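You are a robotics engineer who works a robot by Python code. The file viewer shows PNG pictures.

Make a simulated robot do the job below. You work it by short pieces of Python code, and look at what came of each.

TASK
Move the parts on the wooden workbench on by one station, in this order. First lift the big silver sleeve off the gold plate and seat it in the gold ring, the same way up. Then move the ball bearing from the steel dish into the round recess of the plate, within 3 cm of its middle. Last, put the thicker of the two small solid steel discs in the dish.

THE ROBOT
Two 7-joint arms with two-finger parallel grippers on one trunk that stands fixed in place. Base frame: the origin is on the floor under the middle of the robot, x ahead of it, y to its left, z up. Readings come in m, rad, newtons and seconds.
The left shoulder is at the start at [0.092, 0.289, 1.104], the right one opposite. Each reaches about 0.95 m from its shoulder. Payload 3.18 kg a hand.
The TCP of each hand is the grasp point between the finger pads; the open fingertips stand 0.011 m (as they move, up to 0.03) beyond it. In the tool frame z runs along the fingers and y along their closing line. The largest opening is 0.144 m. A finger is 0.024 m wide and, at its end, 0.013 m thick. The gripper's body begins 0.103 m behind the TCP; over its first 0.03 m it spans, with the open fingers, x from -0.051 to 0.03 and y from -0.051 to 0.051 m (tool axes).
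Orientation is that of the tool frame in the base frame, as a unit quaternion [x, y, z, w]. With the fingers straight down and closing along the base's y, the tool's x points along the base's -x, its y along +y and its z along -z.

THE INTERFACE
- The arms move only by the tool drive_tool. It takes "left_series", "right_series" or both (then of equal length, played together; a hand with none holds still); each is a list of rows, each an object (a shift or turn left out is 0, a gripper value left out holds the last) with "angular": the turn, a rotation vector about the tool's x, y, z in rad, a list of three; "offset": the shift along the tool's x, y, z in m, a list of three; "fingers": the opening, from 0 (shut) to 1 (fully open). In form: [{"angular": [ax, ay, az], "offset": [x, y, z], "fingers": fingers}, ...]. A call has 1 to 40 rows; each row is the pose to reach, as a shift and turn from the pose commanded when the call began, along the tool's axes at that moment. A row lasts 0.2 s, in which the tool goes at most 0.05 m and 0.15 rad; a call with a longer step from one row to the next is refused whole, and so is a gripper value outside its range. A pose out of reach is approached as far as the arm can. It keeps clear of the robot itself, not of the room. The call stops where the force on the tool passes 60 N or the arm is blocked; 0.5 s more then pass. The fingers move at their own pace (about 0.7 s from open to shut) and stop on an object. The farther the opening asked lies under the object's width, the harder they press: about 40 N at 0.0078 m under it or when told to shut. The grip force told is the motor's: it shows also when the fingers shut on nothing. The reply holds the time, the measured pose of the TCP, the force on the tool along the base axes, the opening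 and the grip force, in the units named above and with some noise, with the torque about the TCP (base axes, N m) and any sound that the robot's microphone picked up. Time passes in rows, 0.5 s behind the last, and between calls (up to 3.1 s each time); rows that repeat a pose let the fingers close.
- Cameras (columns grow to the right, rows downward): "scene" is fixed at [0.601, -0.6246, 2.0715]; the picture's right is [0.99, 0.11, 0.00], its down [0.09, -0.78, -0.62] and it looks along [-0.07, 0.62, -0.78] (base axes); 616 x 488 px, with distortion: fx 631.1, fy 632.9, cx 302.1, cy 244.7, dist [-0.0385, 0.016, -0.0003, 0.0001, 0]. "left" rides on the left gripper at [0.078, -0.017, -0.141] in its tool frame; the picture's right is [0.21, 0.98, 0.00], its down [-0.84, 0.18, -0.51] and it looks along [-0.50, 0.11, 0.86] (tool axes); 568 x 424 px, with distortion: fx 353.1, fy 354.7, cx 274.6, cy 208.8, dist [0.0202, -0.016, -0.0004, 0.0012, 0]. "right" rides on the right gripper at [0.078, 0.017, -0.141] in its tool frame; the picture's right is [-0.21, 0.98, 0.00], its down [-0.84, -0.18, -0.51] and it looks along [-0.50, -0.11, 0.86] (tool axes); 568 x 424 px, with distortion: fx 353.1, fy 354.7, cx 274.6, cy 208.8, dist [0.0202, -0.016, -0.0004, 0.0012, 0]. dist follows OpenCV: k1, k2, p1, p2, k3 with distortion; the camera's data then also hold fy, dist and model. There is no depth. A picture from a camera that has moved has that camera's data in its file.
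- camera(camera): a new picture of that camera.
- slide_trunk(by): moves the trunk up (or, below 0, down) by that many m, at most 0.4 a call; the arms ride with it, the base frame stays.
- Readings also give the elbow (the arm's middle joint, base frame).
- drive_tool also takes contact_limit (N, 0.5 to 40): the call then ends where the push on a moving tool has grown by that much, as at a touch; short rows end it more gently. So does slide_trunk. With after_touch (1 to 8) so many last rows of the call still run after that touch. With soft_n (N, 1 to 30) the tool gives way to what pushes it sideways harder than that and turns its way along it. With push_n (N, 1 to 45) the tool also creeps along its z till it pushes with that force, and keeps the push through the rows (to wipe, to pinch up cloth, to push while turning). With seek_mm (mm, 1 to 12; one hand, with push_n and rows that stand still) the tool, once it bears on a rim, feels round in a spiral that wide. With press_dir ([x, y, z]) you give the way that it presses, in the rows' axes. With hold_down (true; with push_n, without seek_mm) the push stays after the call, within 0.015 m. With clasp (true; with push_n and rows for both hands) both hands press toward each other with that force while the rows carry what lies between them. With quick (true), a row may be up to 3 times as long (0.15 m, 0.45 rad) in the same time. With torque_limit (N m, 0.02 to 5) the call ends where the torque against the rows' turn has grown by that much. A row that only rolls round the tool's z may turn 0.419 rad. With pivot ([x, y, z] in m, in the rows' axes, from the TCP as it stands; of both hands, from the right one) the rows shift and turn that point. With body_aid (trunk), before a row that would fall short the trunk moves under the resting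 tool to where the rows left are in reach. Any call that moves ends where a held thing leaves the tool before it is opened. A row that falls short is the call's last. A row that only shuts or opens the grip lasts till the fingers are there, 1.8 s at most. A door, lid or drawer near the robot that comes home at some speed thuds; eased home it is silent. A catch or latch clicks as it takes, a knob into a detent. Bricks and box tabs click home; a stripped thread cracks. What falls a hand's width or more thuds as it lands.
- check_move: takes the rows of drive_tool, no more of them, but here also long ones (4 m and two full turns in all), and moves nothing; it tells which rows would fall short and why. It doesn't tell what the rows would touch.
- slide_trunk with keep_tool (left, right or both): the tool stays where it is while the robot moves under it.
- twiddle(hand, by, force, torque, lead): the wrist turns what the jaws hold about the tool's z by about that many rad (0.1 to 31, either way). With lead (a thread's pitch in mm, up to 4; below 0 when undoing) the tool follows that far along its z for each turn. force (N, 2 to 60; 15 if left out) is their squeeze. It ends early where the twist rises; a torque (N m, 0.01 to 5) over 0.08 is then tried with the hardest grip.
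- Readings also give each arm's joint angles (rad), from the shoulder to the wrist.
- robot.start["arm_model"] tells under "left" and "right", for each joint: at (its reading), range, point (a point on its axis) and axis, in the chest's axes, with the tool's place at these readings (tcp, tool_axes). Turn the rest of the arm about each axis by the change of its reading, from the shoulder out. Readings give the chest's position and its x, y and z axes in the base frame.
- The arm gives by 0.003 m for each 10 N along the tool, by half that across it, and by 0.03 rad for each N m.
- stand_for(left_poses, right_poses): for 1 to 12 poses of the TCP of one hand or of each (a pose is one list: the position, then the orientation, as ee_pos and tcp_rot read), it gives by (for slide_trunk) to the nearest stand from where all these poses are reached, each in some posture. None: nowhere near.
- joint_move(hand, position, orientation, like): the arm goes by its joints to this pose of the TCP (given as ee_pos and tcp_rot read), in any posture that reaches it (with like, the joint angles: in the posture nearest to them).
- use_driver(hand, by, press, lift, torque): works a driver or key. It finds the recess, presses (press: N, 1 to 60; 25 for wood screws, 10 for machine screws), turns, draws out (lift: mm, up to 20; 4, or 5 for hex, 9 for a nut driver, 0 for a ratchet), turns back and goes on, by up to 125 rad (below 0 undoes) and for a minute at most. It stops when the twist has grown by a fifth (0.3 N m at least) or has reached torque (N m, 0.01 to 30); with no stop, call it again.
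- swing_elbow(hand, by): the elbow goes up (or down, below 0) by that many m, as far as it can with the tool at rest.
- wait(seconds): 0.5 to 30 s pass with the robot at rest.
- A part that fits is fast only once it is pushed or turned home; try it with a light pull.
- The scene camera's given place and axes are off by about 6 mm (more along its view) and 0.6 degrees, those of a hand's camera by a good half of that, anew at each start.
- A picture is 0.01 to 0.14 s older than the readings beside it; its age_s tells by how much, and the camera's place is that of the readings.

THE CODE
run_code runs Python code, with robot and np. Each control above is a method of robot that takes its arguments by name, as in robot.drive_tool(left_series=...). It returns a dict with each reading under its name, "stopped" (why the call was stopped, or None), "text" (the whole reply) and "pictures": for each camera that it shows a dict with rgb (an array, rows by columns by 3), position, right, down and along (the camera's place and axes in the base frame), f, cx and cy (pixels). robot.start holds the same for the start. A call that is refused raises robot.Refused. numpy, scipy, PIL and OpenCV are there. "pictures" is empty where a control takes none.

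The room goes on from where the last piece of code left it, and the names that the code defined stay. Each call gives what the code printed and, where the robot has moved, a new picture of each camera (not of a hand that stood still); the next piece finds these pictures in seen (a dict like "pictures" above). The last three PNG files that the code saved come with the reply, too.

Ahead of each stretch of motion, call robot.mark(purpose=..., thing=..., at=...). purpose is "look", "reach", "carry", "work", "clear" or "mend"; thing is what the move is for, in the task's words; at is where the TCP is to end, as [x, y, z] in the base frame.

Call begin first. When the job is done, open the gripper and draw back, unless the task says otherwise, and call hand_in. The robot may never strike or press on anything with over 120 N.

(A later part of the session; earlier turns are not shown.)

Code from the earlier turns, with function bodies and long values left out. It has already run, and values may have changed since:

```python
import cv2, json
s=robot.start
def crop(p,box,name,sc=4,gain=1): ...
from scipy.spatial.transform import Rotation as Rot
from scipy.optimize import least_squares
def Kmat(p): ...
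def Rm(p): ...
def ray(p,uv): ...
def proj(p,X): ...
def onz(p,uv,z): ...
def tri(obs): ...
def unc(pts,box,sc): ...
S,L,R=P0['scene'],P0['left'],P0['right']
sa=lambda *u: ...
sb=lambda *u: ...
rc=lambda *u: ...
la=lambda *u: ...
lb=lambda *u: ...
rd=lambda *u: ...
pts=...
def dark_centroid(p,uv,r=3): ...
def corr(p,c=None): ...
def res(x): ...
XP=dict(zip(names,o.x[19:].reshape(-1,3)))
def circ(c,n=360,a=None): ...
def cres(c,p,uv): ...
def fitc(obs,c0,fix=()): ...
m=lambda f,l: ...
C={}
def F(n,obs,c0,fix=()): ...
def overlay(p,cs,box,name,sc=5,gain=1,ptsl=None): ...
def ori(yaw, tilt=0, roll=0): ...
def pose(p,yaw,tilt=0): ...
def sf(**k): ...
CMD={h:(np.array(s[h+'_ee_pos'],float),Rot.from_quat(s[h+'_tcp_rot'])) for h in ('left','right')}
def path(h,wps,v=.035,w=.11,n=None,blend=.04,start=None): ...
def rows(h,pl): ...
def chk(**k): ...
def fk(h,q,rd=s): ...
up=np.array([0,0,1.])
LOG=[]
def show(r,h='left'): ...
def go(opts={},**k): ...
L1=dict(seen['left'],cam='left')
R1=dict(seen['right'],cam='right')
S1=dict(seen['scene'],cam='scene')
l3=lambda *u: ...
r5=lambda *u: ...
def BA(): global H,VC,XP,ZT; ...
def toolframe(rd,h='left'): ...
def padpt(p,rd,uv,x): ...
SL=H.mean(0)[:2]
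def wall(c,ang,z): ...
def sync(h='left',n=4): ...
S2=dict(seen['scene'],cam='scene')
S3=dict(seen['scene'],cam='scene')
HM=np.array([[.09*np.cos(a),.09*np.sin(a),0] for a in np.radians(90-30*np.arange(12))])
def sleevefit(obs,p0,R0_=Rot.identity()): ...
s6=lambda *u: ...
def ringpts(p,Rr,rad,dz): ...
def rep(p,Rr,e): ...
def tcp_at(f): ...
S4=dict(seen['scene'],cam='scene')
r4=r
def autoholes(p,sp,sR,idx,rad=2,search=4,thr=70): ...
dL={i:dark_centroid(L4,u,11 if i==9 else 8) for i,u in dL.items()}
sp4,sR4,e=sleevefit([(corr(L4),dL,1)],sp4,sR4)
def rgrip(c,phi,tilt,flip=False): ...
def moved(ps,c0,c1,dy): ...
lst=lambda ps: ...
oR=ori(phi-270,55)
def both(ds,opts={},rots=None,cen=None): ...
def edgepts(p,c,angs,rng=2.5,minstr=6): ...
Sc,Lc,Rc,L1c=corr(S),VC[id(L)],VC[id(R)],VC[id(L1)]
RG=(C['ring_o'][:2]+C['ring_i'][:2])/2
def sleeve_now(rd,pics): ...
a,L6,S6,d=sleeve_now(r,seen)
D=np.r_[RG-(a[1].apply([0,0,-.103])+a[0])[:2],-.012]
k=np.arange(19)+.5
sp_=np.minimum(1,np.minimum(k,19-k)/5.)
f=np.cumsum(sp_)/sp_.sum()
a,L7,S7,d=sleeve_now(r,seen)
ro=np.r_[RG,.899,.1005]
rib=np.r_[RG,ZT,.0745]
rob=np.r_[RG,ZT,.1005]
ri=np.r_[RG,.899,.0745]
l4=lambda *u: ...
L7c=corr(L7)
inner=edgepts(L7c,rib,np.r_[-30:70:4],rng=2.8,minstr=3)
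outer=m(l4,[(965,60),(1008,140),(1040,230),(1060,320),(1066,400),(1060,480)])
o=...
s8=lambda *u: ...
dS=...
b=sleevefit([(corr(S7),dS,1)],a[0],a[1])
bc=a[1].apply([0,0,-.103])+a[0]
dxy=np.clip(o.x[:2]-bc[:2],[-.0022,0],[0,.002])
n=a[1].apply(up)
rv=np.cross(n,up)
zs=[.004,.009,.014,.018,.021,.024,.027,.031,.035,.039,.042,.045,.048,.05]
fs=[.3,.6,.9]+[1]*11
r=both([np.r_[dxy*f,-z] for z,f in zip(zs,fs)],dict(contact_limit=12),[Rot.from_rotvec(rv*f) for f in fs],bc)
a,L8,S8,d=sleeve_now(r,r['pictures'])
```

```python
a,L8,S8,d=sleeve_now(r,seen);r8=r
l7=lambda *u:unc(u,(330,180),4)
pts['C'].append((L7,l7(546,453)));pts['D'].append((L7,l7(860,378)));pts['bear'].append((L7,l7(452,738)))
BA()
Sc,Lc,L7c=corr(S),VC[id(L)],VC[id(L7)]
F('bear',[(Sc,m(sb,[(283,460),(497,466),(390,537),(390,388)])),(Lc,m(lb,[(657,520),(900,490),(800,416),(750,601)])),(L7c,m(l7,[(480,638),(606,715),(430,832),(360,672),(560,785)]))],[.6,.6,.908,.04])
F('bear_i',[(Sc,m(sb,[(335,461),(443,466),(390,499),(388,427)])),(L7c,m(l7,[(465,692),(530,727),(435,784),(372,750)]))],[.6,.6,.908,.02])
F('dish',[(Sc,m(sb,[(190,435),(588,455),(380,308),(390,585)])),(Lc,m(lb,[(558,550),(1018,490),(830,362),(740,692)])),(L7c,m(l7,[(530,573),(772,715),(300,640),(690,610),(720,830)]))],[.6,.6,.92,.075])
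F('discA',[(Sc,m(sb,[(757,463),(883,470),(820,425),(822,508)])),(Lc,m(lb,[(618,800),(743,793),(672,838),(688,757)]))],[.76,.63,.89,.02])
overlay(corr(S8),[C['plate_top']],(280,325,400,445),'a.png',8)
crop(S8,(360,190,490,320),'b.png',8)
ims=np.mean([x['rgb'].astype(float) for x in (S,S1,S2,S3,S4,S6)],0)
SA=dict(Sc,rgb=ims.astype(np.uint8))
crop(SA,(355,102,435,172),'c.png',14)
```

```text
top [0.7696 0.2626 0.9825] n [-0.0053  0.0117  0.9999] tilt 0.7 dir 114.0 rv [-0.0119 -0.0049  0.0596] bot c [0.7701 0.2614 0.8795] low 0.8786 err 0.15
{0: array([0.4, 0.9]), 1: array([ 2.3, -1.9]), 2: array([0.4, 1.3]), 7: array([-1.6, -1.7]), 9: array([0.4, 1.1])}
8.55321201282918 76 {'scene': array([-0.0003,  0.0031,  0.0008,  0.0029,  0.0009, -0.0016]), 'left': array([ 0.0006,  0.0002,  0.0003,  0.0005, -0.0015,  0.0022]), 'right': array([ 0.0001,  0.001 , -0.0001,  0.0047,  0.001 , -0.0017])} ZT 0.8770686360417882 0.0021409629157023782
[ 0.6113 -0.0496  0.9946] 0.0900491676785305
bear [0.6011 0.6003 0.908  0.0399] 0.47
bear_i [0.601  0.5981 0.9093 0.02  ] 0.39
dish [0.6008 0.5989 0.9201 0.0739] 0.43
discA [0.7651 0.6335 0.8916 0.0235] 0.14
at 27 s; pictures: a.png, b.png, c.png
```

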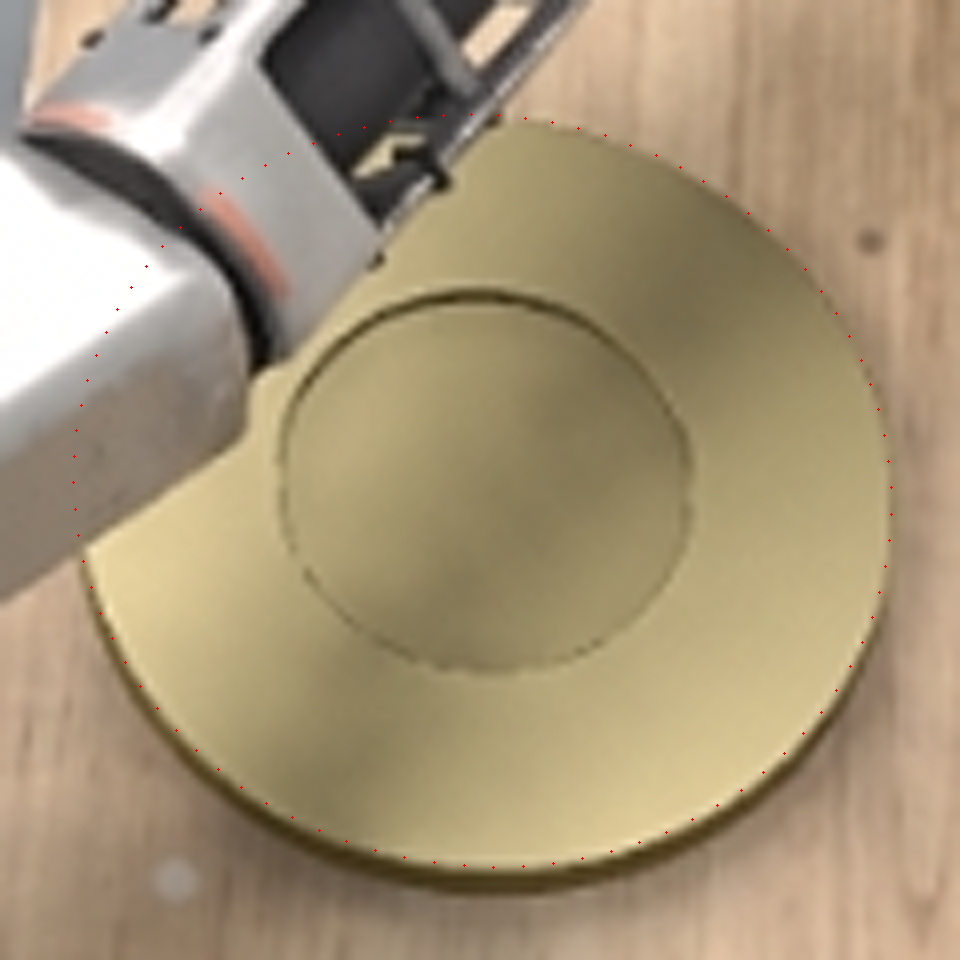

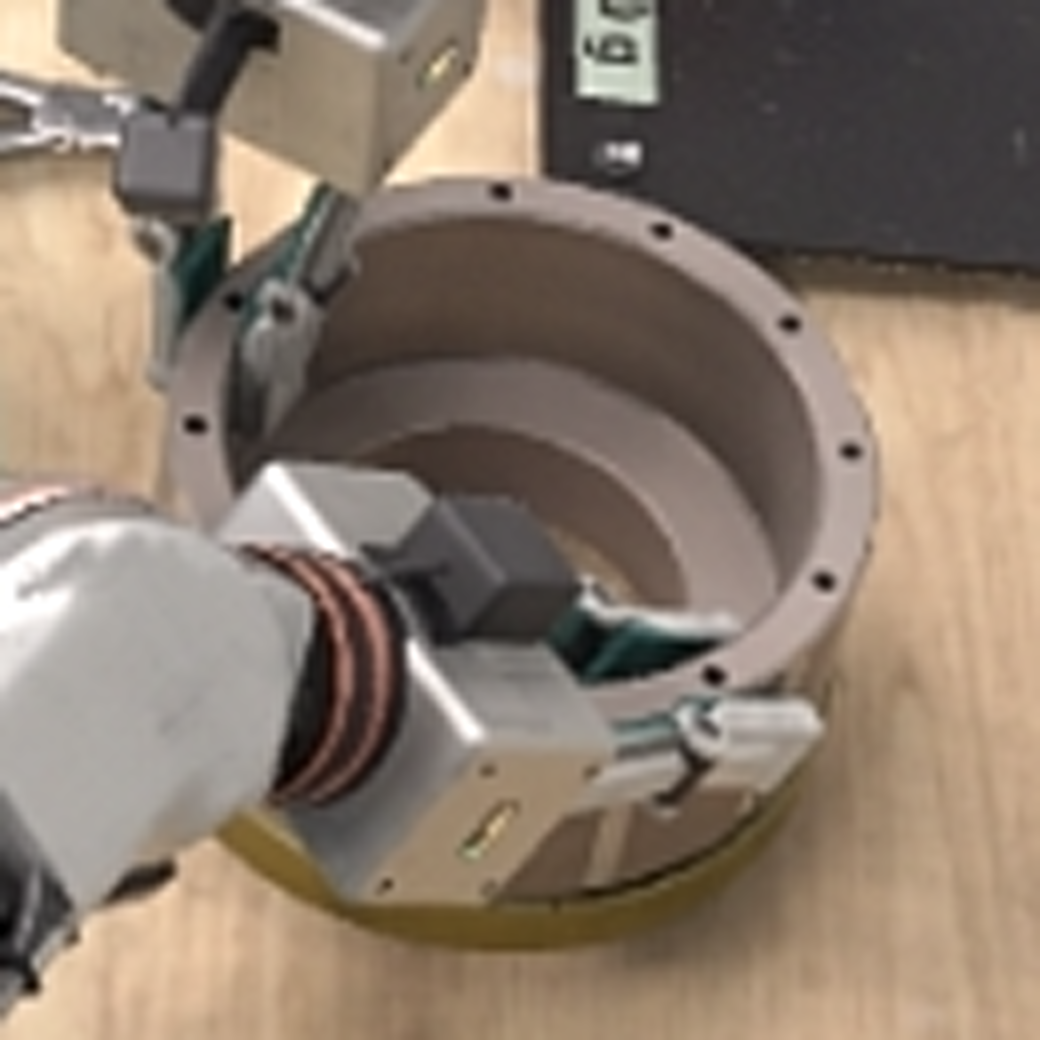

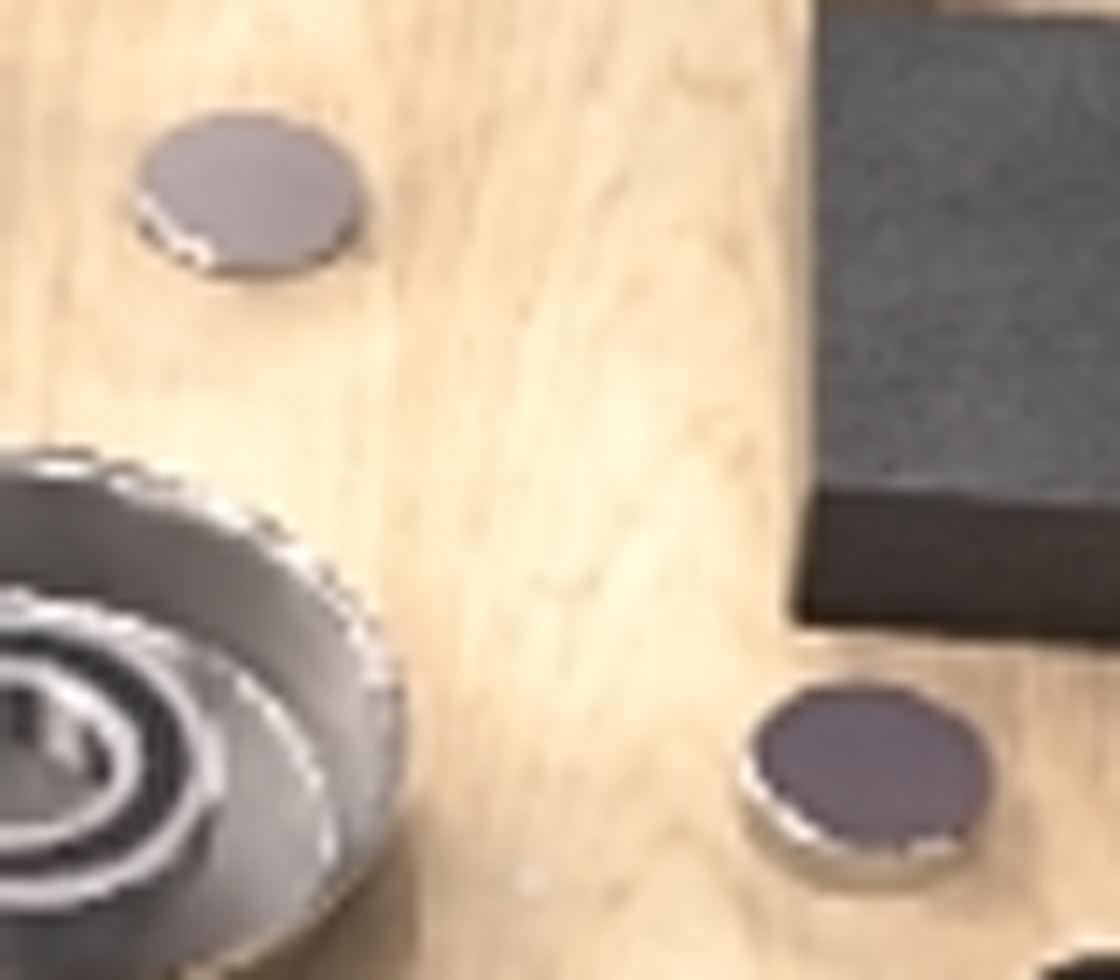

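```python
R1c=VC[id(R1)];fl=onz(R1c,(233,125),0)[0]
print('cabinet',fl,[(z,onz(R1c,(183,290),z)[0][:2]) for z in (.6,.7,.8,.9,1.)])
CMD['left']=(np.array(r8['left_ee_pos'])-up*.002,Rot.from_rotvec(rv)*ori(60))
CMD['right']=(np.array(r8['right_ee_pos'])-up*.002,Rot.from_rotvec(rv)*oR)
pL,pR=CMD['left'][0],CMD['right'][0]
BE=np.array([.601,.5995,.917])
pl=[(*CMD['left'],.34)]*2+path('left',[(pL+up*.075,ori(60),.34),(BE+up*.095,ori(60),.64)],v=.03,blend=.025,start=(*CMD['left'],.34))
pr=[(*CMD['right'],.34)]*2+path('right',[(pR+up*.075,oR,.34),([.54,-.28,1.10],oR,.34)],v=.038,blend=.025,start=(*CMD['right'],.34))
pl=[(*CMD['left'],.34)]*2+path('left',[(pL+up*.075,ori(60),.34),(BE+up*.095,ori(60),.64)],v=.03,blend=.025,n=len(pr)-2,start=(*CMD['left'],.34))
c=chk(left=pl,right=pr);print(len(pl),c)
print(np.array([p[0] for p in pl[:10]]),np.array([p[0] for p in pr[:8]]))
print(chk(left=pl+[(BE,ori(60),0),(BE+up*.08,ori(60),0),(np.array([.57,.27,1.0]),ori(60),0),(np.r_[SL,.98],ori(60),0),(np.r_[SL,.92],ori(60),0)],right=pr+[pr[-1]]*5))
```

```text
cabinet [ 0.6814 -0.4922  0.    ] [(0.6, array([ 0.9481, -0.6524])), (0.7, array([ 0.8622, -0.598 ])), (0.8, array([ 0.7764, -0.5437])), (0.9, array([ 0.6905, -0.4894])), (1.0, array([ 0.6046, -0.4351]))]
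21 every row is in reach
[[0.6892 0.3008 0.9704]
 [0.6892 0.3008 0.9704]
 [0.6892 0.3008 0.9761]
 [0.6892 0.3008 0.9932]
 [0.6892 0.3008 1.0161]
 [0.6881 0.3046 1.0345]
 [0.6843 0.3175 1.0424]
 [0.6782 0.3382 1.0412]
 [0.6717 0.3599 1.0388]
 [0.6653 0.3817 1.0364]] [[0.8157 0.1868 0.9688]
 [0.8157 0.1868 0.9688]
 [0.8157 0.1868 0.9779]
 [0.8157 0.1868 1.0053]
 [0.8127 0.1818 1.0365]
 [0.7983 0.1573 1.0473]
 [0.7798 0.1261 1.0511]
 [0.7614 0.0948 1.0549]]
every row is in reach
at 27 s; pictures: scene
```

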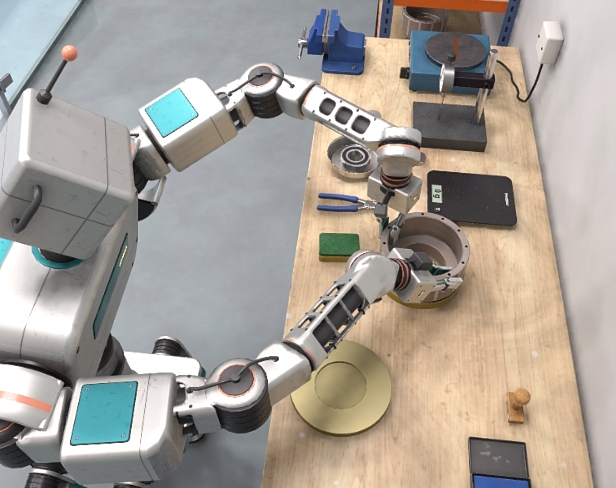

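```python
robot.mark(purpose='clear',thing='big silver sleeve',at=list(map(float,pL)))
r=go(left=pl[:1],right=pr[:1])
if r['left_grip_width']>.04 and r['right_grip_width']>.04 and not r['stopped']:
    robot.mark(purpose='reach',thing='ball bearing',at=list(map(float,BE)))
    r=go(left=pl[2:],right=pr[2:])
```

```text
t 30.3 stop None pos [0.6878, 0.2999, 0.9742] rot err [-0.0014 -0.003  -0.0027] F [0.4, 0.1, -0.5] T [0.0, -0.05, 0.01] w 0.0492 gf 0.0
   left joints allow a turn about the tool's z of: [0.873, -5.411]
   right joints allow a turn about the tool's z of: [5.934, -0.349]
   chest position: [0.0722, -0.0004, 1.1097]
t 30.3 stop None pos [0.8166, 0.1869, 0.9695] rot err [-0.0024  0.0058  0.0031] F [0.1, 0.2, -0.2] T [-0.01, 0.0, -0.02] w 0.0481 gf 0.0
   left joints allow a turn about the tool's z of: [0.873, -5.411]
   right joints allow a turn about the tool's z of: [5.934, -0.349]
   chest position: [0.0722, -0.0004, 1.1097]
t 34.6 stop None pos [0.6022, 0.5971, 1.0155] rot err [ 0.001  -0.0017  0.0018] F [-0.2, -0.2, -0.2] T [-0.02, -0.01, 0.01] w 0.0914 gf 0.1
   left joints allow a turn about the tool's z of: [0.175, -6.109]
   right joints allow a turn about the tool's z of: [5.934, 0.0]
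   chest position: [0.0722, -0.0006, 1.1097]
t 34.6 stop None pos [0.5398, -0.2767, 1.1009] rot err [0.0017 0.0024 0.0034] F [0.1, -1.0, 0.3] T [-0.04, 0.02, -0.01] w 0.0481 gf 0.1
   left joints allow a turn about the tool's z of: [0.175, -6.109]
   right joints allow a turn about the tool's z of: [5.934, 0.0]
   chest position: [0.0722, -0.0006, 1.1097]
at 35 s; pictures: scene, right, left
```

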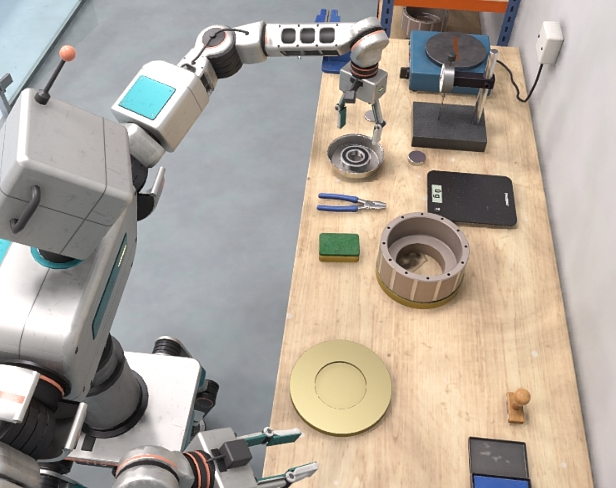

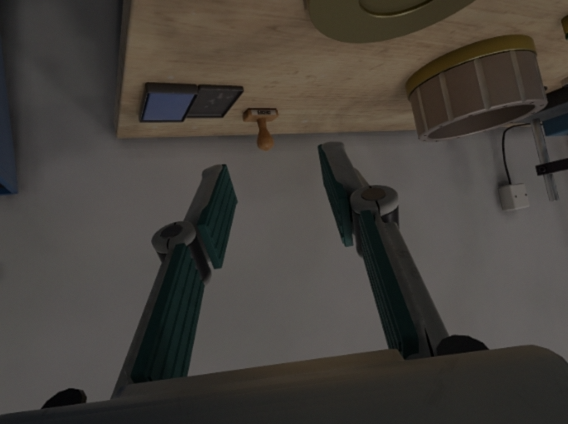

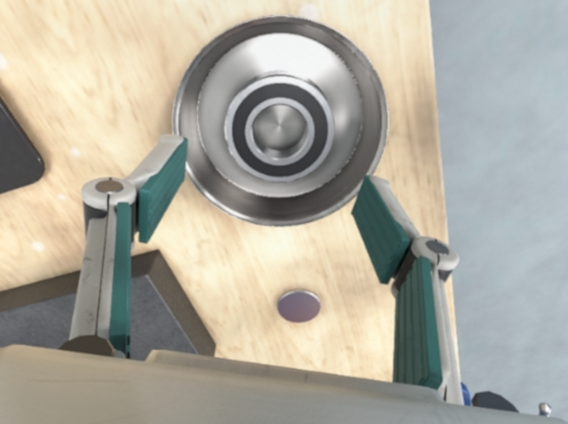

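```python
L9=dict(seen['left'],cam='left');S9=dict(seen['scene'],cam='scene');R9=dict(seen['right'],cam='right');r9=r
L9c=corr(L9)
for n_,c0 in [('bear',C['bear']),('seal',np.r_[C['bear'][:3],.035]),('dish',C['dish'])]:
    c=c0.copy()
    for _ in range(3): c,e=fitc([(L9c,edgepts(L9c,c,np.r_[0:360:5],rng=3))],c,(2,))
    print(n_,c,e);C[n_+'9']=c
F('dishfloor',[(L9c,[(197.5,115),(363,115),(280,32.5),(280,198)])],[.6,.6,.88,.06],(2,))
print(tri([(L9c,(299,307.5)),(Sc,unc((250,188),(355,102),14))]))
print(padpt(L9c,r,(366,175),.012),padpt(L9c,r,(352,213),-.012),padpt(L9c,r,(388,182),.012),padpt(L9c,r,(187,139),.012),padpt(L9c,r,(163,136),.012))
overlay(L9c,[C['bear9'],C['seal9'],C['dish9'],C['dishfloor']],(150,0,420,240),'a.png',4)
crop(L9,(260,275,340,335),'b.png',10)
crop(R9,(395,20,560,150),'c.png',6,2.5)
print('granite',onz(Sc,m(sb,[(782,394),(1110,418)]),ZT),onz(L9c,[(159,248),(216,345)],ZT),tri([(Sc,sb(790,325)),(L9c,(146,274))]))
print('scale',onz(Sc,m(sb,[(893,600),(920,563),(1110,577)]),.897))
```

```text
bear [0.6026 0.6013 0.908  0.0395] 0.68
seal [0.6024 0.6017 0.908  0.0349] 0.11
dish [0.6019 0.601  0.9201 0.0739] 0.95
dishfloor [0.6027 0.605  0.88   0.0661] 0.3
(array([0.6407, 0.7974, 0.8859]), [array([ 0.4, -1.5]), array([ 0.3, -0.5])])
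[0.012  0.0433 0.0217] [-0.012   0.0442  0.0234] [0.012  0.0542 0.0184] [ 0.012  -0.0477  0.021 ] [ 0.012  -0.0585  0.0187]
granite [[0.7523 0.6883 0.8771]
 [0.8804 0.6892 0.8771]] [[0.7542 0.6879 0.8771]
 [0.7557 0.8388 0.8771]] (array([0.7507, 0.6834, 0.919 ]), [array([ 0.3, -0.5]), array([ 0.6, -1.8])])
scale [[0.7913 0.5592 0.897 ]
 [0.8016 0.5798 0.897 ]
 [0.8721 0.5805 0.897 ]]
at 35 s; pictures: a.png, b.png, c.png
```

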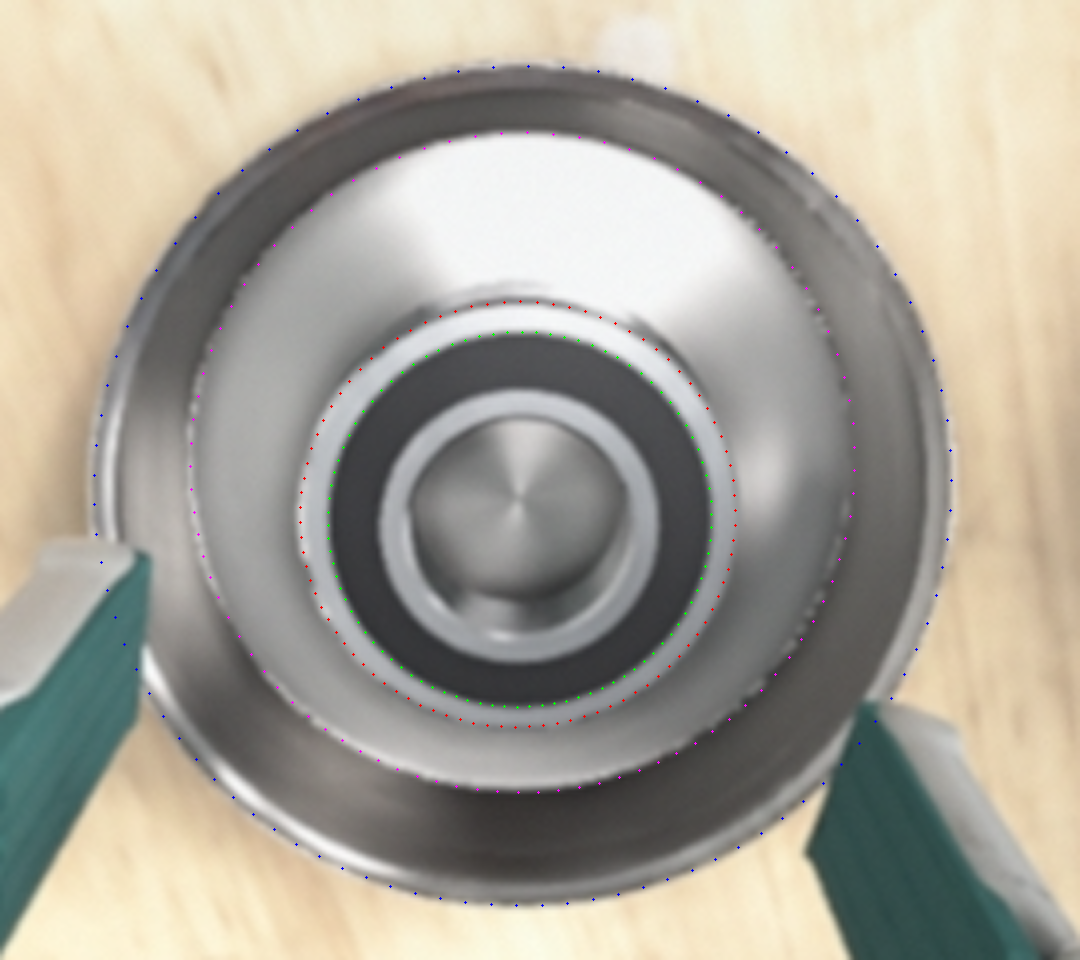

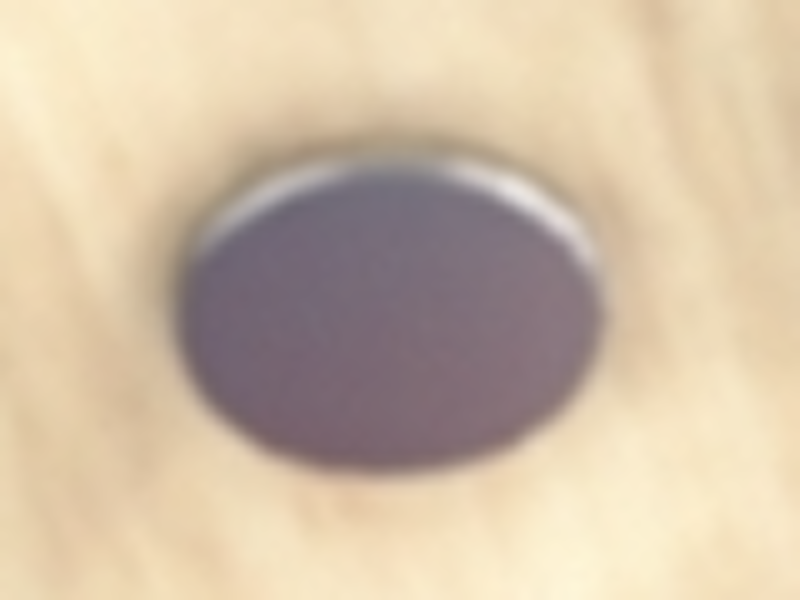

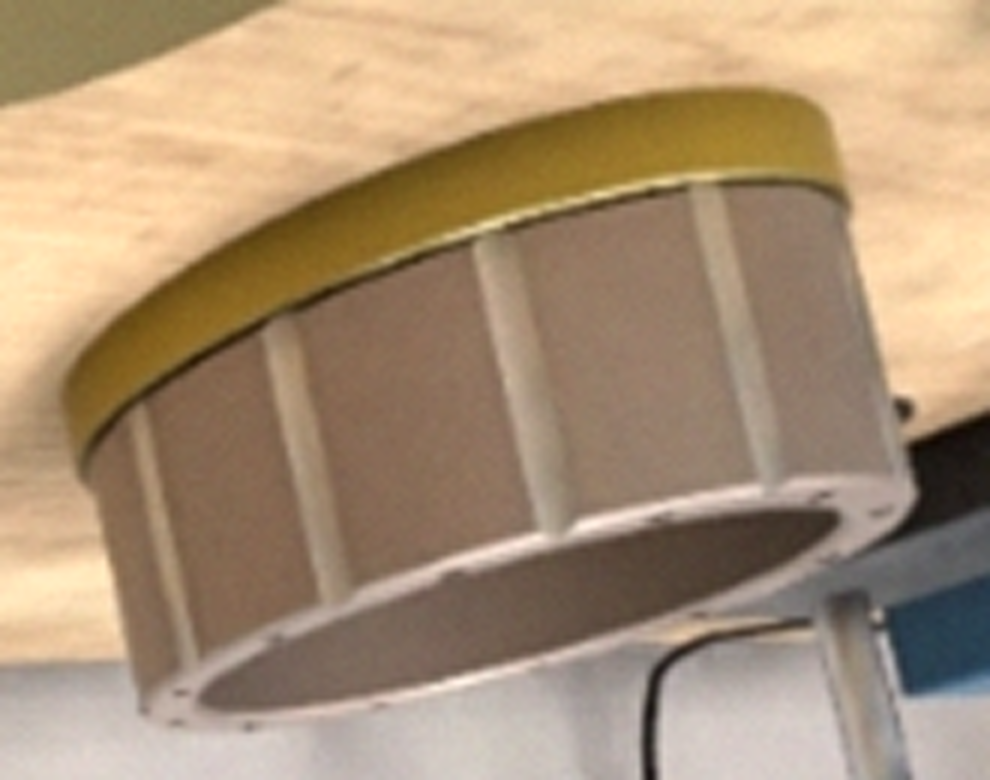

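```python
cb=C['seal9']
F('bore_b',[(L9c,[unc(u,(150,0),4) for u in [(519,600),(470,592),(575,580),(612,540)]])],np.r_[cb[:2],.89,.02],(0,1,3))
for z in (.88,.885,.89,.895): print(z,onz(L9c,unc((519,500),(150,0),4),z))
F('floor',[(L9c,[(197.5,115),(363,115),(280,32.5),(280,198)]),(Sc,m(sb,[(555,500),(510,425),(380,378),(218,480)])),(L7c,m(l7,[(665,650),(640,705)]))],[.6,.6,.89,.06])
F('bear2',[(L9c,edgepts(L9c,C['bear9'],np.r_[0:360:45])),(Sc,m(sb,[(283,460),(497,466),(390,537),(390,388)])),(L7c,m(l7,[(480,638),(606,715),(430,832),(360,672),(560,785)]))],[.6,.6,.908,.04])
S9c=corr(S9);c=np.r_[SL,.892,.052]
for _ in range(2): c,e=fitc([(S9c,edgepts(S9c,c,np.r_[0:360:5],rng=1.5,minstr=3))],c,(2,))
print('recess',c,e);REC=c[:2]
```

```text
bore_b [0.6024 0.6017 0.89   0.02  ] 0.52
0.88 [[0.6031 0.6044 0.88  ]]
0.885 [[0.6026 0.6029 0.885 ]]
0.89 [[0.6022 0.6014 0.89  ]]
0.895 [[0.6017 0.5998 0.895 ]]
floor [0.6018 0.6025 0.8884 0.0642] 0.46
bear2 [0.6023 0.6013 0.9075 0.0398] 0.82
recess [ 0.6111 -0.0501  0.892   0.0537] 0.14
at 35 s; pictures: none, as the robot has not moved
```

```python
CMD['left']=(np.array(r9['left_ee_pos']),ori(60))
BE=np.array([.6015,.601,.9205])
pl=path('left',[(BE+up*.05,None,None),(BE,None,None)],v=.02,blend=.02)
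r=go(left=pl+[(BE,ori(60),.64),(BE,ori(60),.42)])
```

```text
t 37.1 stop None pos [0.6024, 0.6014, 0.9206] rot err [ 0.0047 -0.0042  0.0045] F [-1.4, 0.9, 3.9] T [0.0, 0.06, -0.04] w 0.0796 gf 39.7
   left joints allow a turn about the tool's z of: [0.349, -5.76]
   chest position: [0.0717, -0.0008, 1.1098]
at 37 s; pictures: scene, left
```

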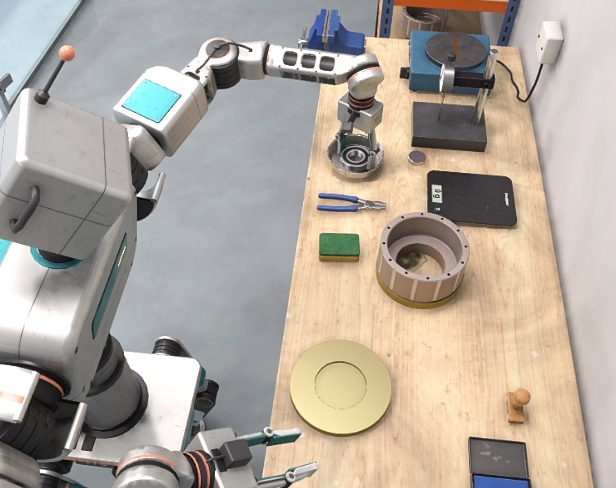

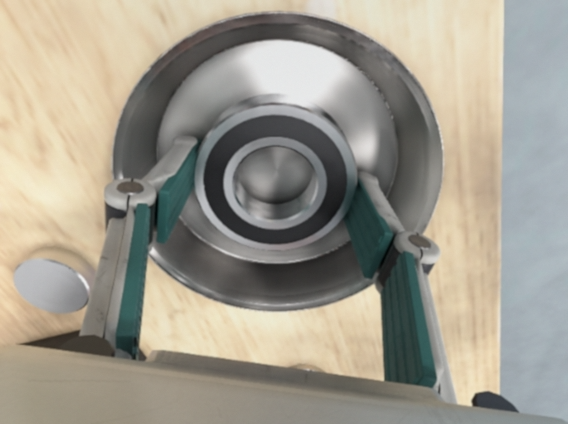

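```python
L10=dict(seen['left'],cam='left');r10=r
L10c=corr(L10)
c=C['seal9'].copy()
for _ in range(3): c,e=fitc([(L10c,edgepts(L10c,c,np.r_[0:360:5],rng=4))],c,(2,))
print(c,e);off=c[:2]-np.array(r['left_ee_pos'][:2])
CMD['left']=(np.array(r['left_ee_pos']),ori(60));p0=CMD['left'][0]
T=np.r_[REC-off,.918]
pl=path('left',[(p0+up*.075,None,None),([.56,.27,1.0],None,None),(T+up*.06,None,None),(T+up*.017,None,None)],v=.032,blend=.03)
c=chk(left=pl);print(len(pl),c)
if 'every row' in c:
    robot.mark(purpose='carry',thing='ball bearing',at=list(map(float,T)))
    r=go(left=pl)
    if not r['stopped'] and r['left_grip_width']>.075:
        p=np.array(r['left_ee_pos']);CMD['left']=(p,ori(60))
        r=go(dict(contact_limit=6),left=[(np.r_[T[:2],z],ori(60),.42) for z in np.linspace(p[2],.911,8)[1:]])
```

```text
[0.6008 0.6017 0.908  0.0351] 0.11
27 every row is in reach
t 43.7 stop None pos [0.6115, -0.05, 0.9343] rot err [0. 0. 0.] F [-0.6, 0.4, -3.9] T [0.01, 0.02, -0.02] w 0.0796 gf 39.7
   left joints allow a turn about the tool's z of: [1.396, -4.887]
   chest position: [0.0725, -0.0006, 1.1096]
t 45.5 stop stopped in row 7 (left hand): the force on the tool changed by as much as was asked; the commanded pose now lies on the row's line, as far along as the tool got pos [0.6128, -0.0494, 0.923] rot err [-0.0015 -0.0055  0.0018] F [-1.2, 0.4, -1.0] T [-0.03, -0.06, -0.03] w 0.0796 gf 39.9
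   left joints allow a turn about the tool's z of: [1.396, -4.887]
   chest position: [0.0722, -0.0005, 1.1096]
   stopped in row 7 (left hand): the force on the tool changed by as much as was asked; the commanded pose now lies on the row's line, as far along as the tool got
at 46 s; pictures: scene, left
```

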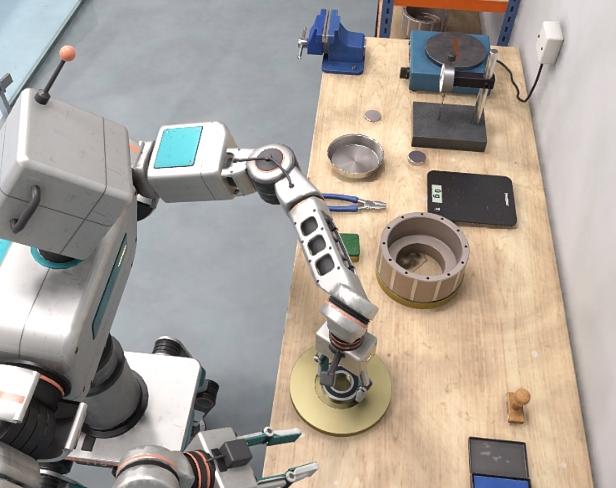

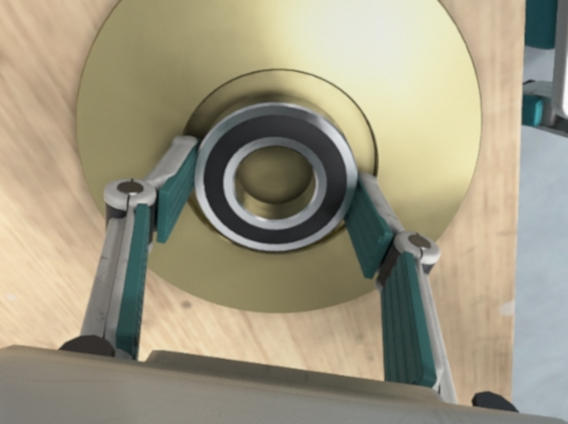

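```python
L11=dict(seen['left'],cam='left');S11=dict(seen['scene'],cam='scene');r11=r;L11c=corr(L11)
c=np.r_[REC,.894,.1035]
for _ in range(3): c,e=fitc([(L11c,edgepts(L11c,c,np.r_[20:100:4,170:205:4,270:310:4],rng=4)),(S9c,edgepts(S9c,c,np.r_[10:170:4],rng=1.5))],c)
print('plate',c,e)
c=np.r_[REC,.91,.035]
for _ in range(3): c,e=fitc([(L11c,edgepts(L11c,c,np.r_[0:360:5],rng=4))],c,(3,))
print('bearing',c,e)
c=C['discA'].copy()
F('discA2',[(L10c,[(13.5,277),(89,295),(38,259),(65,313.5),(25,300),(76,271)]),(Sc,m(sb,[(757,463),(883,470),(820,425),(822,508)]))],c)
overlay(L10c,[C['discA2'],np.r_[C['discA2'][:2],ZT,C['discA2'][3]]],(0,230,120,350),'a.png',8)
DI=C['discA2'][:2]
CMD['left']=(np.array(r['left_ee_pos']),ori(60));p0=CMD['left'][0]
for yaw,tilt in [(60,20),(60,25),(60,30),(50,15),(50,20),(50,25),(40,12),(40,16),(40,20),(30,15)]:
    o=ori(yaw,tilt);gd=np.r_[DI,.886]-o.apply([0,0,.029])
    pl=path('left',[(p0+up*.07,None,.64),([.56,.27,1.02],ori((60+yaw)/2,tilt*.3),.55),([.62,.47,1.01],ori(yaw,tilt*.7),.5),(gd+up*.075,o,.45),(gd,None,None)],v=.035,blend=.03,start=(p0,ori(60),.64))
    print(yaw,tilt,len(pl),chk(left=pl+[(gd+[.01*k,.006*k,0],o,.4) for k in (1,2,3)])[:200])
```

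```text
plate [ 0.6113 -0.0486  0.8886  0.1051] 0.47
bearing [ 0.6114 -0.0513  0.9079  0.035 ] 0.13
discA2 [0.7656 0.6372 0.89   0.0238] 0.42
60 20 28 left hand would fall short: row 31 (row 31: the arm is stretched; short by 0.014 m and 0.0 rad; the last pose is in reach with the trunk moved by -0.05 m; with body_aid the robot looks for a place fro
60 25 28 every row is in reach
60 30 28 every row is in reach
50 15 28 left hand would fall short: row 29, 30, 31 (row 29: joint 7 at its end (1 is at the shoulder); short by 0.004 m and 0.0 rad; the last pose is in reach with the trunk moved by -0.1 m; with body_aid the
50 20 28 left hand would fall short: row 31 (row 31: joint 7 at its end (1 is at the shoulder); short by 0.004 m and 0.0 rad; the last pose is in reach with the trunk moved by -0.15 m; with body_aid the robot 
50 25 28 every row is in reach
40 12 28 left hand would fall short: row 24, 25, 26, 27, 28, 29, 30, 31 (row 24: joint 7 at its end (1 is at the shoulder); short by 0.027 m and 0.0 rad; the last pose is in reach with the trunk moved by -0.1 
40 16 28 left hand would fall short: row 25, 26, 29, 30, 31 (row 25: joint 7 at its end (1 is at the shoulder); short by 0.016 m and 0.0 rad; the last pose is in reach with the trunk moved by -0.05 m; with bod
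40 20 28 left hand would fall short: row 31 (row 31: joint 7 at its end (1 is at the shoulder); short by 0.011 m and 0.0 rad; another posture of the arm reaches the last pose; with body_aid the robot looks for
30 15 28 left hand would fall short: row 23, 24, 25, 26, 27, 28, 29, 30, 31 (row 23: joint 7 at its end (1 is at the shoulder); short by 0.011 m and 0.0 rad; the last pose is in reach with the trunk moved by -
at 46 s; pictures: scene, a.png
```

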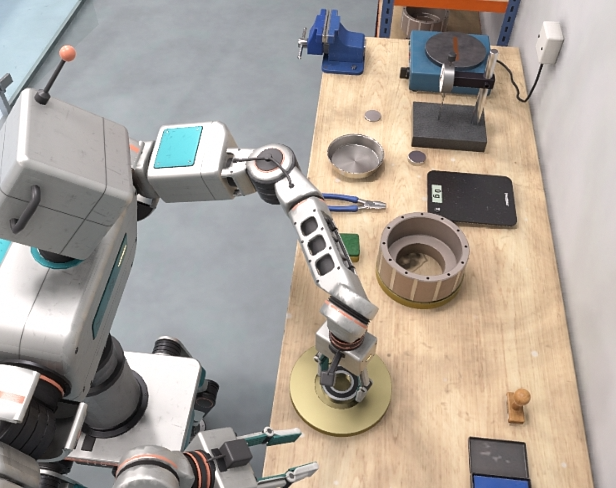

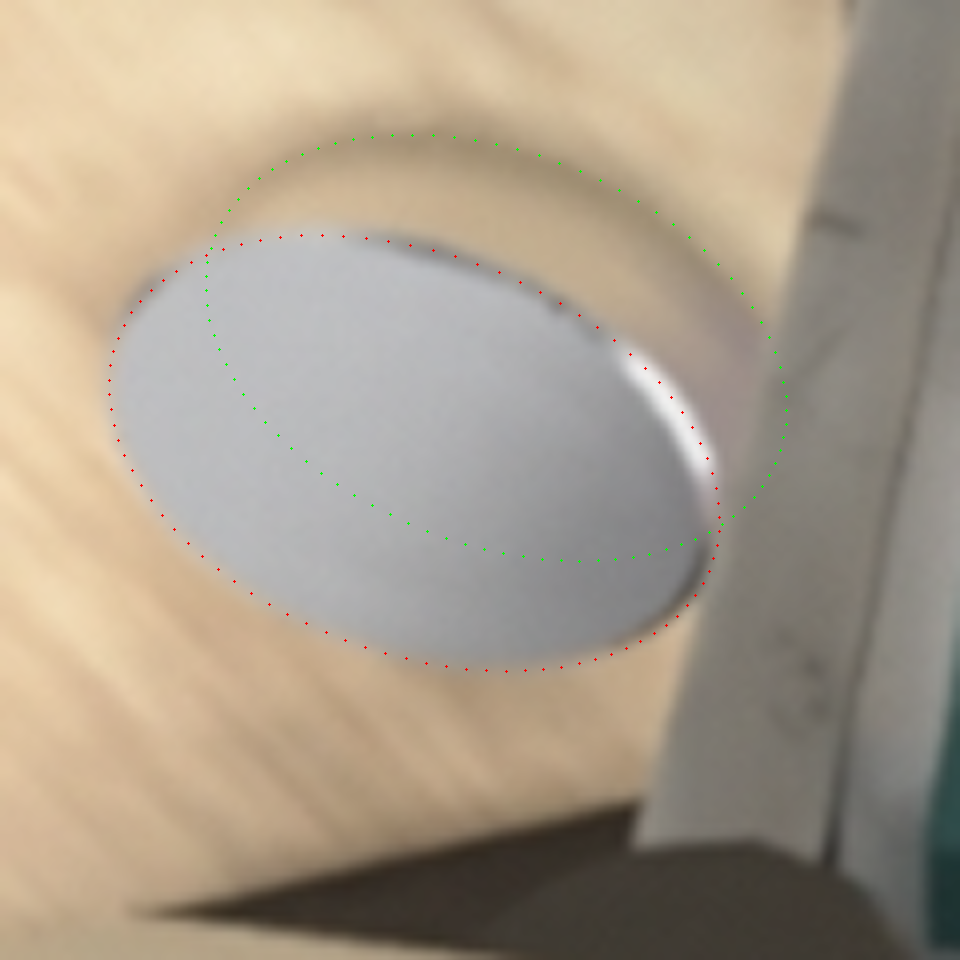

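```python
oD=ori(60,22);DI=np.array([.7653,.636])
gd=np.r_[DI,.8835]-oD.apply([.003,0,.030])
robot.mark(purpose='clear',thing='ball bearing',at=list(map(float,p0)))
r=go(left=[(p0,ori(60),.67)])
pl=path('left',[(p0+up*.07,None,.67),([.56,.27,1.02],ori(60,8),.55),([.61,.45,1.015],ori(60,16),.5),(gd+up*.075,oD,.47)],v=.035,blend=.03)
c=chk(left=pl+[(gd,oD,.47)]);print(len(pl),c,gd)
if 'every row' in c and r['left_grip_width']>.09:
    robot.mark(purpose='reach',thing='thicker steel disc',at=list(map(float,gd)))
    r=go(left=pl)
```

```text
t 46.1 stop None pos [0.6116, -0.0504, 0.9217] rot err [-0.0015 -0.0055  0.0045] F [0.1, -0.3, -0.1] T [-0.02, 0.01, 0.0] w 0.0961 gf 0.1
   left joints allow a turn about the tool's z of: [1.396, -4.887]
   chest position: [0.0724, -0.0007, 1.1096]
26 every row is in reach [0.7611 0.6287 0.9124]
t 51.9 stop None pos [0.76, 0.6279, 0.9834] rot err [0.0007 0.0009 0.0007] F [0.0, -0.1, -0.1] T [0.01, 0.02, 0.01] w 0.0687 gf 0.0
   left joints allow a turn about the tool's z of: [0.349, -5.76]
   chest position: [0.0711, 0.0011, 1.1102]
at 52 s; pictures: scene, left
```

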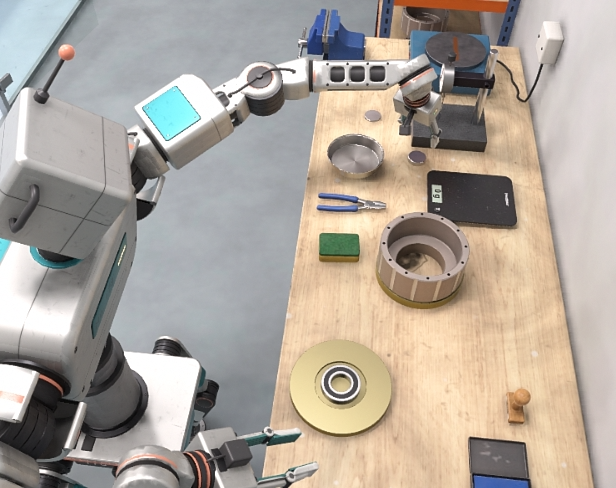

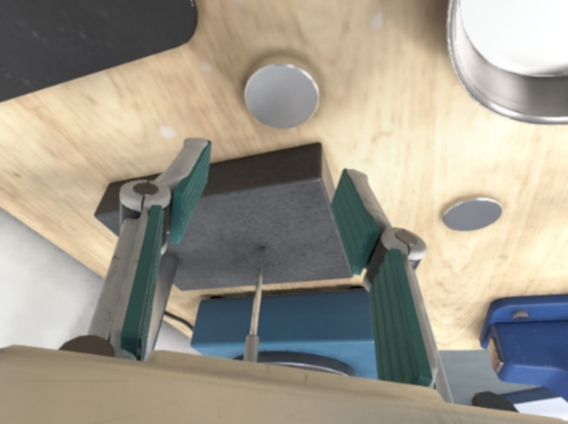

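```python
L12=dict(seen['left'],cam='left');S12=dict(seen['scene'],cam='scene');r12=r;L12c=corr(L12)
c=C['discA2'].copy()
for _ in range(3): e12=edgepts(L12c,c,np.r_[0:360:6],rng=4);c,e=fitc([(L12c,e12)],c,(2,))
print(c,e)
c2,e=fitc([(L12c,e12),(L10c,edgepts(L10c,C['discA2'],np.r_[0:360:6],rng=2))],c);print(c2,e)
print('E',tri([(L12c,(167,132)),(Sc,sb(1070,490)),(L9c,(38,246))]))
print('granite corner',tri([(L12c,(321.5,141.5)),(L9c,(159,248)),(Sc,sb(782,394))]))
print(padpt(L12c,r,(345,168),.012),padpt(L12c,r,(331,205),-.012),padpt(L12c,r,(211.5,141),.012))
overlay(L12c,[c,np.r_[c[:2],ZT,c[3]]],(180,20,520,250),'a.png',3.5)
```

```text
[0.7655 0.6391 0.89   0.0241] 0.67
[0.7655 0.638  0.8905 0.0238] 1.2
E (array([0.8638, 0.6493, 0.8781]), [array([-2.2, -2.8]), array([ 0.2, -0.9]), array([ 2. , -0.4])])
granite corner (array([0.751 , 0.6858, 0.8815]), [array([-2.2, -2.4]), array([0.7, 0.3]), array([-0.3, -0.6])])
[0.012  0.0355 0.0232] [-0.012   0.0359  0.0266] [ 0.012  -0.0325  0.0225]
at 52 s; pictures: a.png
```

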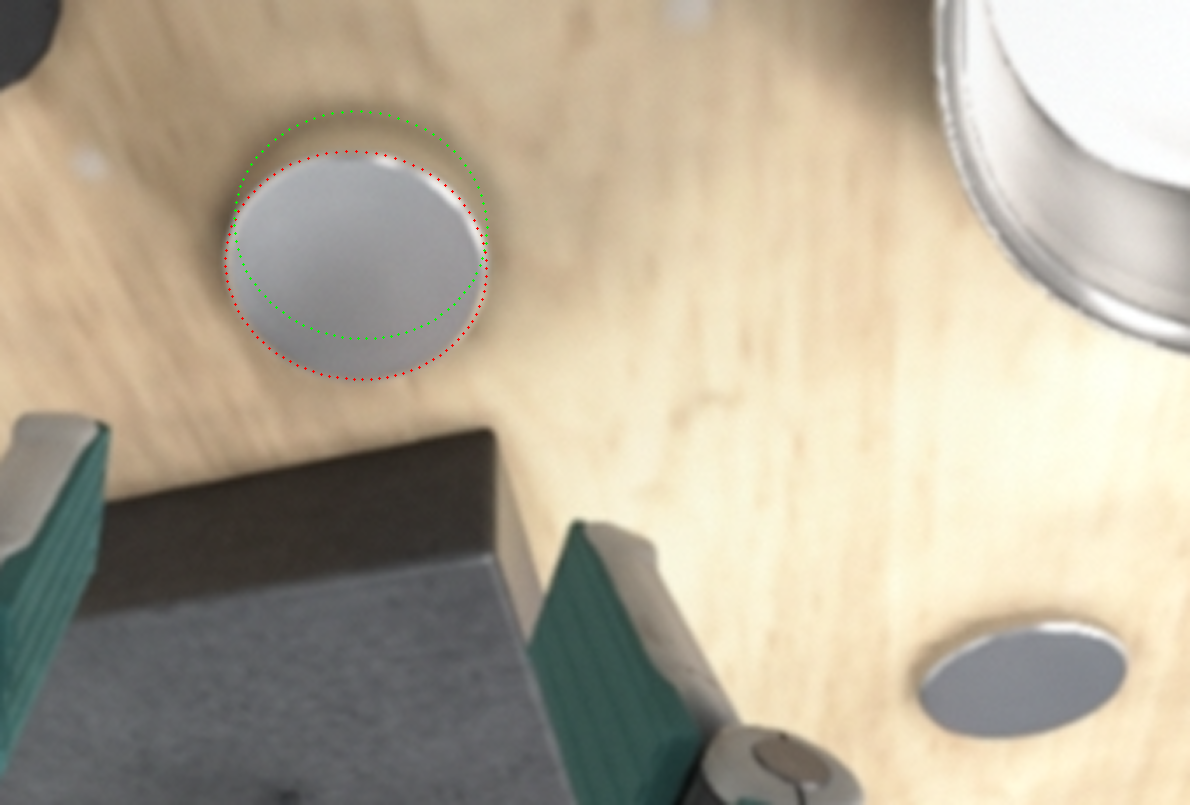

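```python
rr=robot.camera(camera='left');show(rr)
Lx=dict(rr['pictures']['left'],cam='left');print(Lx['position'],L12['position'])
print(padpt(corr(Lx),rr,(344.7,168.3),.012),padpt(corr(Lx),rr,(330.7,205),-.012),padpt(corr(Lx),rr,(211,141.3),.012))
l12=lambda *u:unc(u,(180,20),3.5)
pts['E']+=[(L12,(167,132)),(L9,(38,246))]
pts['G']=[(L12,l12(492,429)),(L9,(159,248)),(S,sb(782,394)),(L,lb(815,773))]
pts['J']=[(L12,l12(90,163)),(S,sb(832,603)),(L,lb(515,757))]
pts['K']=[(L12,l12(687,8)),(S,sb(650,524))]
pts['C'].append((L9,unc((637,52),(150,0),4)))
pts['disc']+=[(L12,proj(L12c,c[:3])[0]),(L10,proj(L10c,C['discA2'][:3])[0])]
pts['bear']+=[(L9,proj(L9c,C['seal9'][:3])[0])]
BA();print(XP['disc'],XP['G'],XP['bear'])
for n_ in 'EGJKC': print(n_,[np.round(proj(VC[id(p)],XP[n_])[0]-uv,1) for p,uv in pts[n_]])
print('view shift',VC[id(L12)]['position']-corr(L12)['position'])
```

```text
Traceback (most recent call last):
  File "code35", line 2, in <module>
    rr=robot.camera(camera='left');show(rr)
                                   ~~~~^^^^
  File "code8", line 5, in show
    print('t',r['time'],'stop',r['stopped'],'pos',r[h+'_ee_pos'],'rot err',(Rot.from_quat(r[h+'_tcp_rot'])*CMD[h][1].inv()).as_rotvec(),'F',r[h+'_wrist_force'],'T',r[h+'_torque'],'w',r[h+'_grip_width'],'gf',r[h+'_grasp_force'])
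              ~^^^^^^^^
KeyError: 'time'
at 52 s; pictures: none, as the robot has not moved
```

```python
Lx=dict(rr['pictures']['left'],cam='left');print(Lx['position'],L12['position'])
t,Rr=toolframe(r12);print('cam in tool',Rr.inv().apply(L12['position']-t),Rr.inv().apply(L12['along']))
for p,rd in [(L,s),(L1,LOG[0]),(L9,r9),(L10,r10)]:
    t,Rr=toolframe(rd);print(Rr.inv().apply(p['position']-t),Rr.inv().apply(p['along']))
l12=lambda *u:unc(u,(180,20),3.5)
pts['E']+=[(L12,(167,132)),(L9,(38,246))]
pts['G']=[(L12,l12(492,429)),(L9,(159,248)),(S,sb(782,394)),(L,lb(815,773))]
pts['J']=[(L12,l12(90,163)),(S,sb(832,603)),(L,lb(515,757))]
pts['K']=[(L12,l12(687,8)),(S,sb(650,524))]
pts['C'].append((L9,unc((637,52),(150,0),4)))
pts['disc']+=[(L12,proj(L12c,c[:3])[0]),(L10,proj(L10c,C['discA2'][:3])[0])]
pts['bear']+=[(L9,proj(L9c,C['seal9'][:3])[0])]
BA();print(XP['disc'],XP['G'],XP['bear'])
for n_ in 'EGJKC': print(n_,[np.round(proj(VC[id(p)],XP[n_])[0]-uv,1) for p,uv in pts[n_]])
print('view shift',VC[id(L12)]['position']-corr(L12)['position'])
```

```text
[0.7121 0.5124 1.0866] [0.7121 0.5124 1.0866]
cam in tool [ 0.0763 -0.0161 -0.1422] [-0.4955  0.1082  0.8617]
[ 0.0774 -0.0157 -0.1413] [-0.4955  0.1065  0.862 ]
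[ 0.0785 -0.0169 -0.1413] [-0.4955  0.1049  0.8622]
[ 0.0784 -0.0189 -0.1427] [-0.5002  0.1037  0.8597]
[ 0.0776 -0.0159 -0.1433] [-0.4953  0.106   0.8622]
257.6347100737841 100 {'scene': array([-0.0012,  0.0037, -0.0047,  0.0012, -0.0002,  0.0003]), 'left': array([-0.0009,  0.0004, -0.0034,  0.0033, -0.0033,  0.0026]), 'right': array([-0.0009,  0.0031, -0.0028,  0.0058,  0.0007, -0.0011])} ZT 0.8807130717268374 0.0015937860938219405
[ 0.6123 -0.0506  0.9979] 0.0902161050104399
[0.7658 0.6351 0.8942] [0.7524 0.6882 0.881 ] [0.6012 0.601  0.9113]
E [array([-0. , -0.2]), array([ 0.2, -0.1]), array([-0.1,  0.2]), array([ 0.1, -0.3])]
G [array([-0.4, -0.2]), array([0.3, 0.5]), array([-0.3,  0.3]), array([-0.1, -1.5])]
J [array([ 0.1, -0.5]), array([13.7, -7.2]), array([ 8.4, 11.6])]
K [array([0., 0.]), array([0., 0.])]
C [array([-0. , -0.2]), array([-0.3, -0. ]), array([ 0.1, -0.2]), array([-0.1,  0.1])]
view shift [ 0.0003 -0.0004 -0.0002]
at 52 s; pictures: none, as the robot has not moved
```

```python
del pts['J']
BA();print(XP['disc'],XP['G'],XP['bear'])
def tcp_from_cam(p,rd): return p['position']-Rot.from_quat(rd['left_tcp_rot']).apply([.078,-.0168,-.1415])
print(tcp_from_cam(L12,r12),r12['left_ee_pos'])
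for p,rd,us in [(L12,r12,[((344.7,168.3),.012),((330.7,205),-.012),((211,141.3),.012)]),(L1,LOG[0],[(l3(1003,499),.012),(l3(966,610),-.012),(l3(663,428),.012)])]:
    rd=dict(rd,left_ee_pos=tcp_from_cam(p,rd));print(rd['left_grip_width'],[padpt(corr(p),rd,u,x) for u,x in us])
```

```text
35.772460985247506 96 {'scene': array([-0.0004,  0.0038, -0.0035,  0.0014,  0.0006, -0.0003]), 'left': array([-0.0006,  0.0004, -0.0028,  0.0022, -0.0033,  0.0029]), 'right': array([-0.0007,  0.0026, -0.0024,  0.0055,  0.0008, -0.0011])} ZT 0.880108344456061 0.0015726855743699974
[ 0.612  -0.0503  0.9972] 0.09018637572929226
[0.7658 0.6356 0.8932] [0.7523 0.6884 0.8804] [0.601  0.6012 0.9104]
[0.76   0.6294 0.9847] [0.76, 0.6279, 0.9834]
0.0687 [array([0.012 , 0.0354, 0.0273]), array([-0.012 ,  0.0354,  0.0293]), array([ 0.012 , -0.0353,  0.0263])]
0.0587 [array([0.012 , 0.029 , 0.0271]), array([-0.012 ,  0.0295,  0.0294]), array([ 0.012 , -0.031 ,  0.0283])]
at 52 s; pictures: none, as the robot has not moved
```

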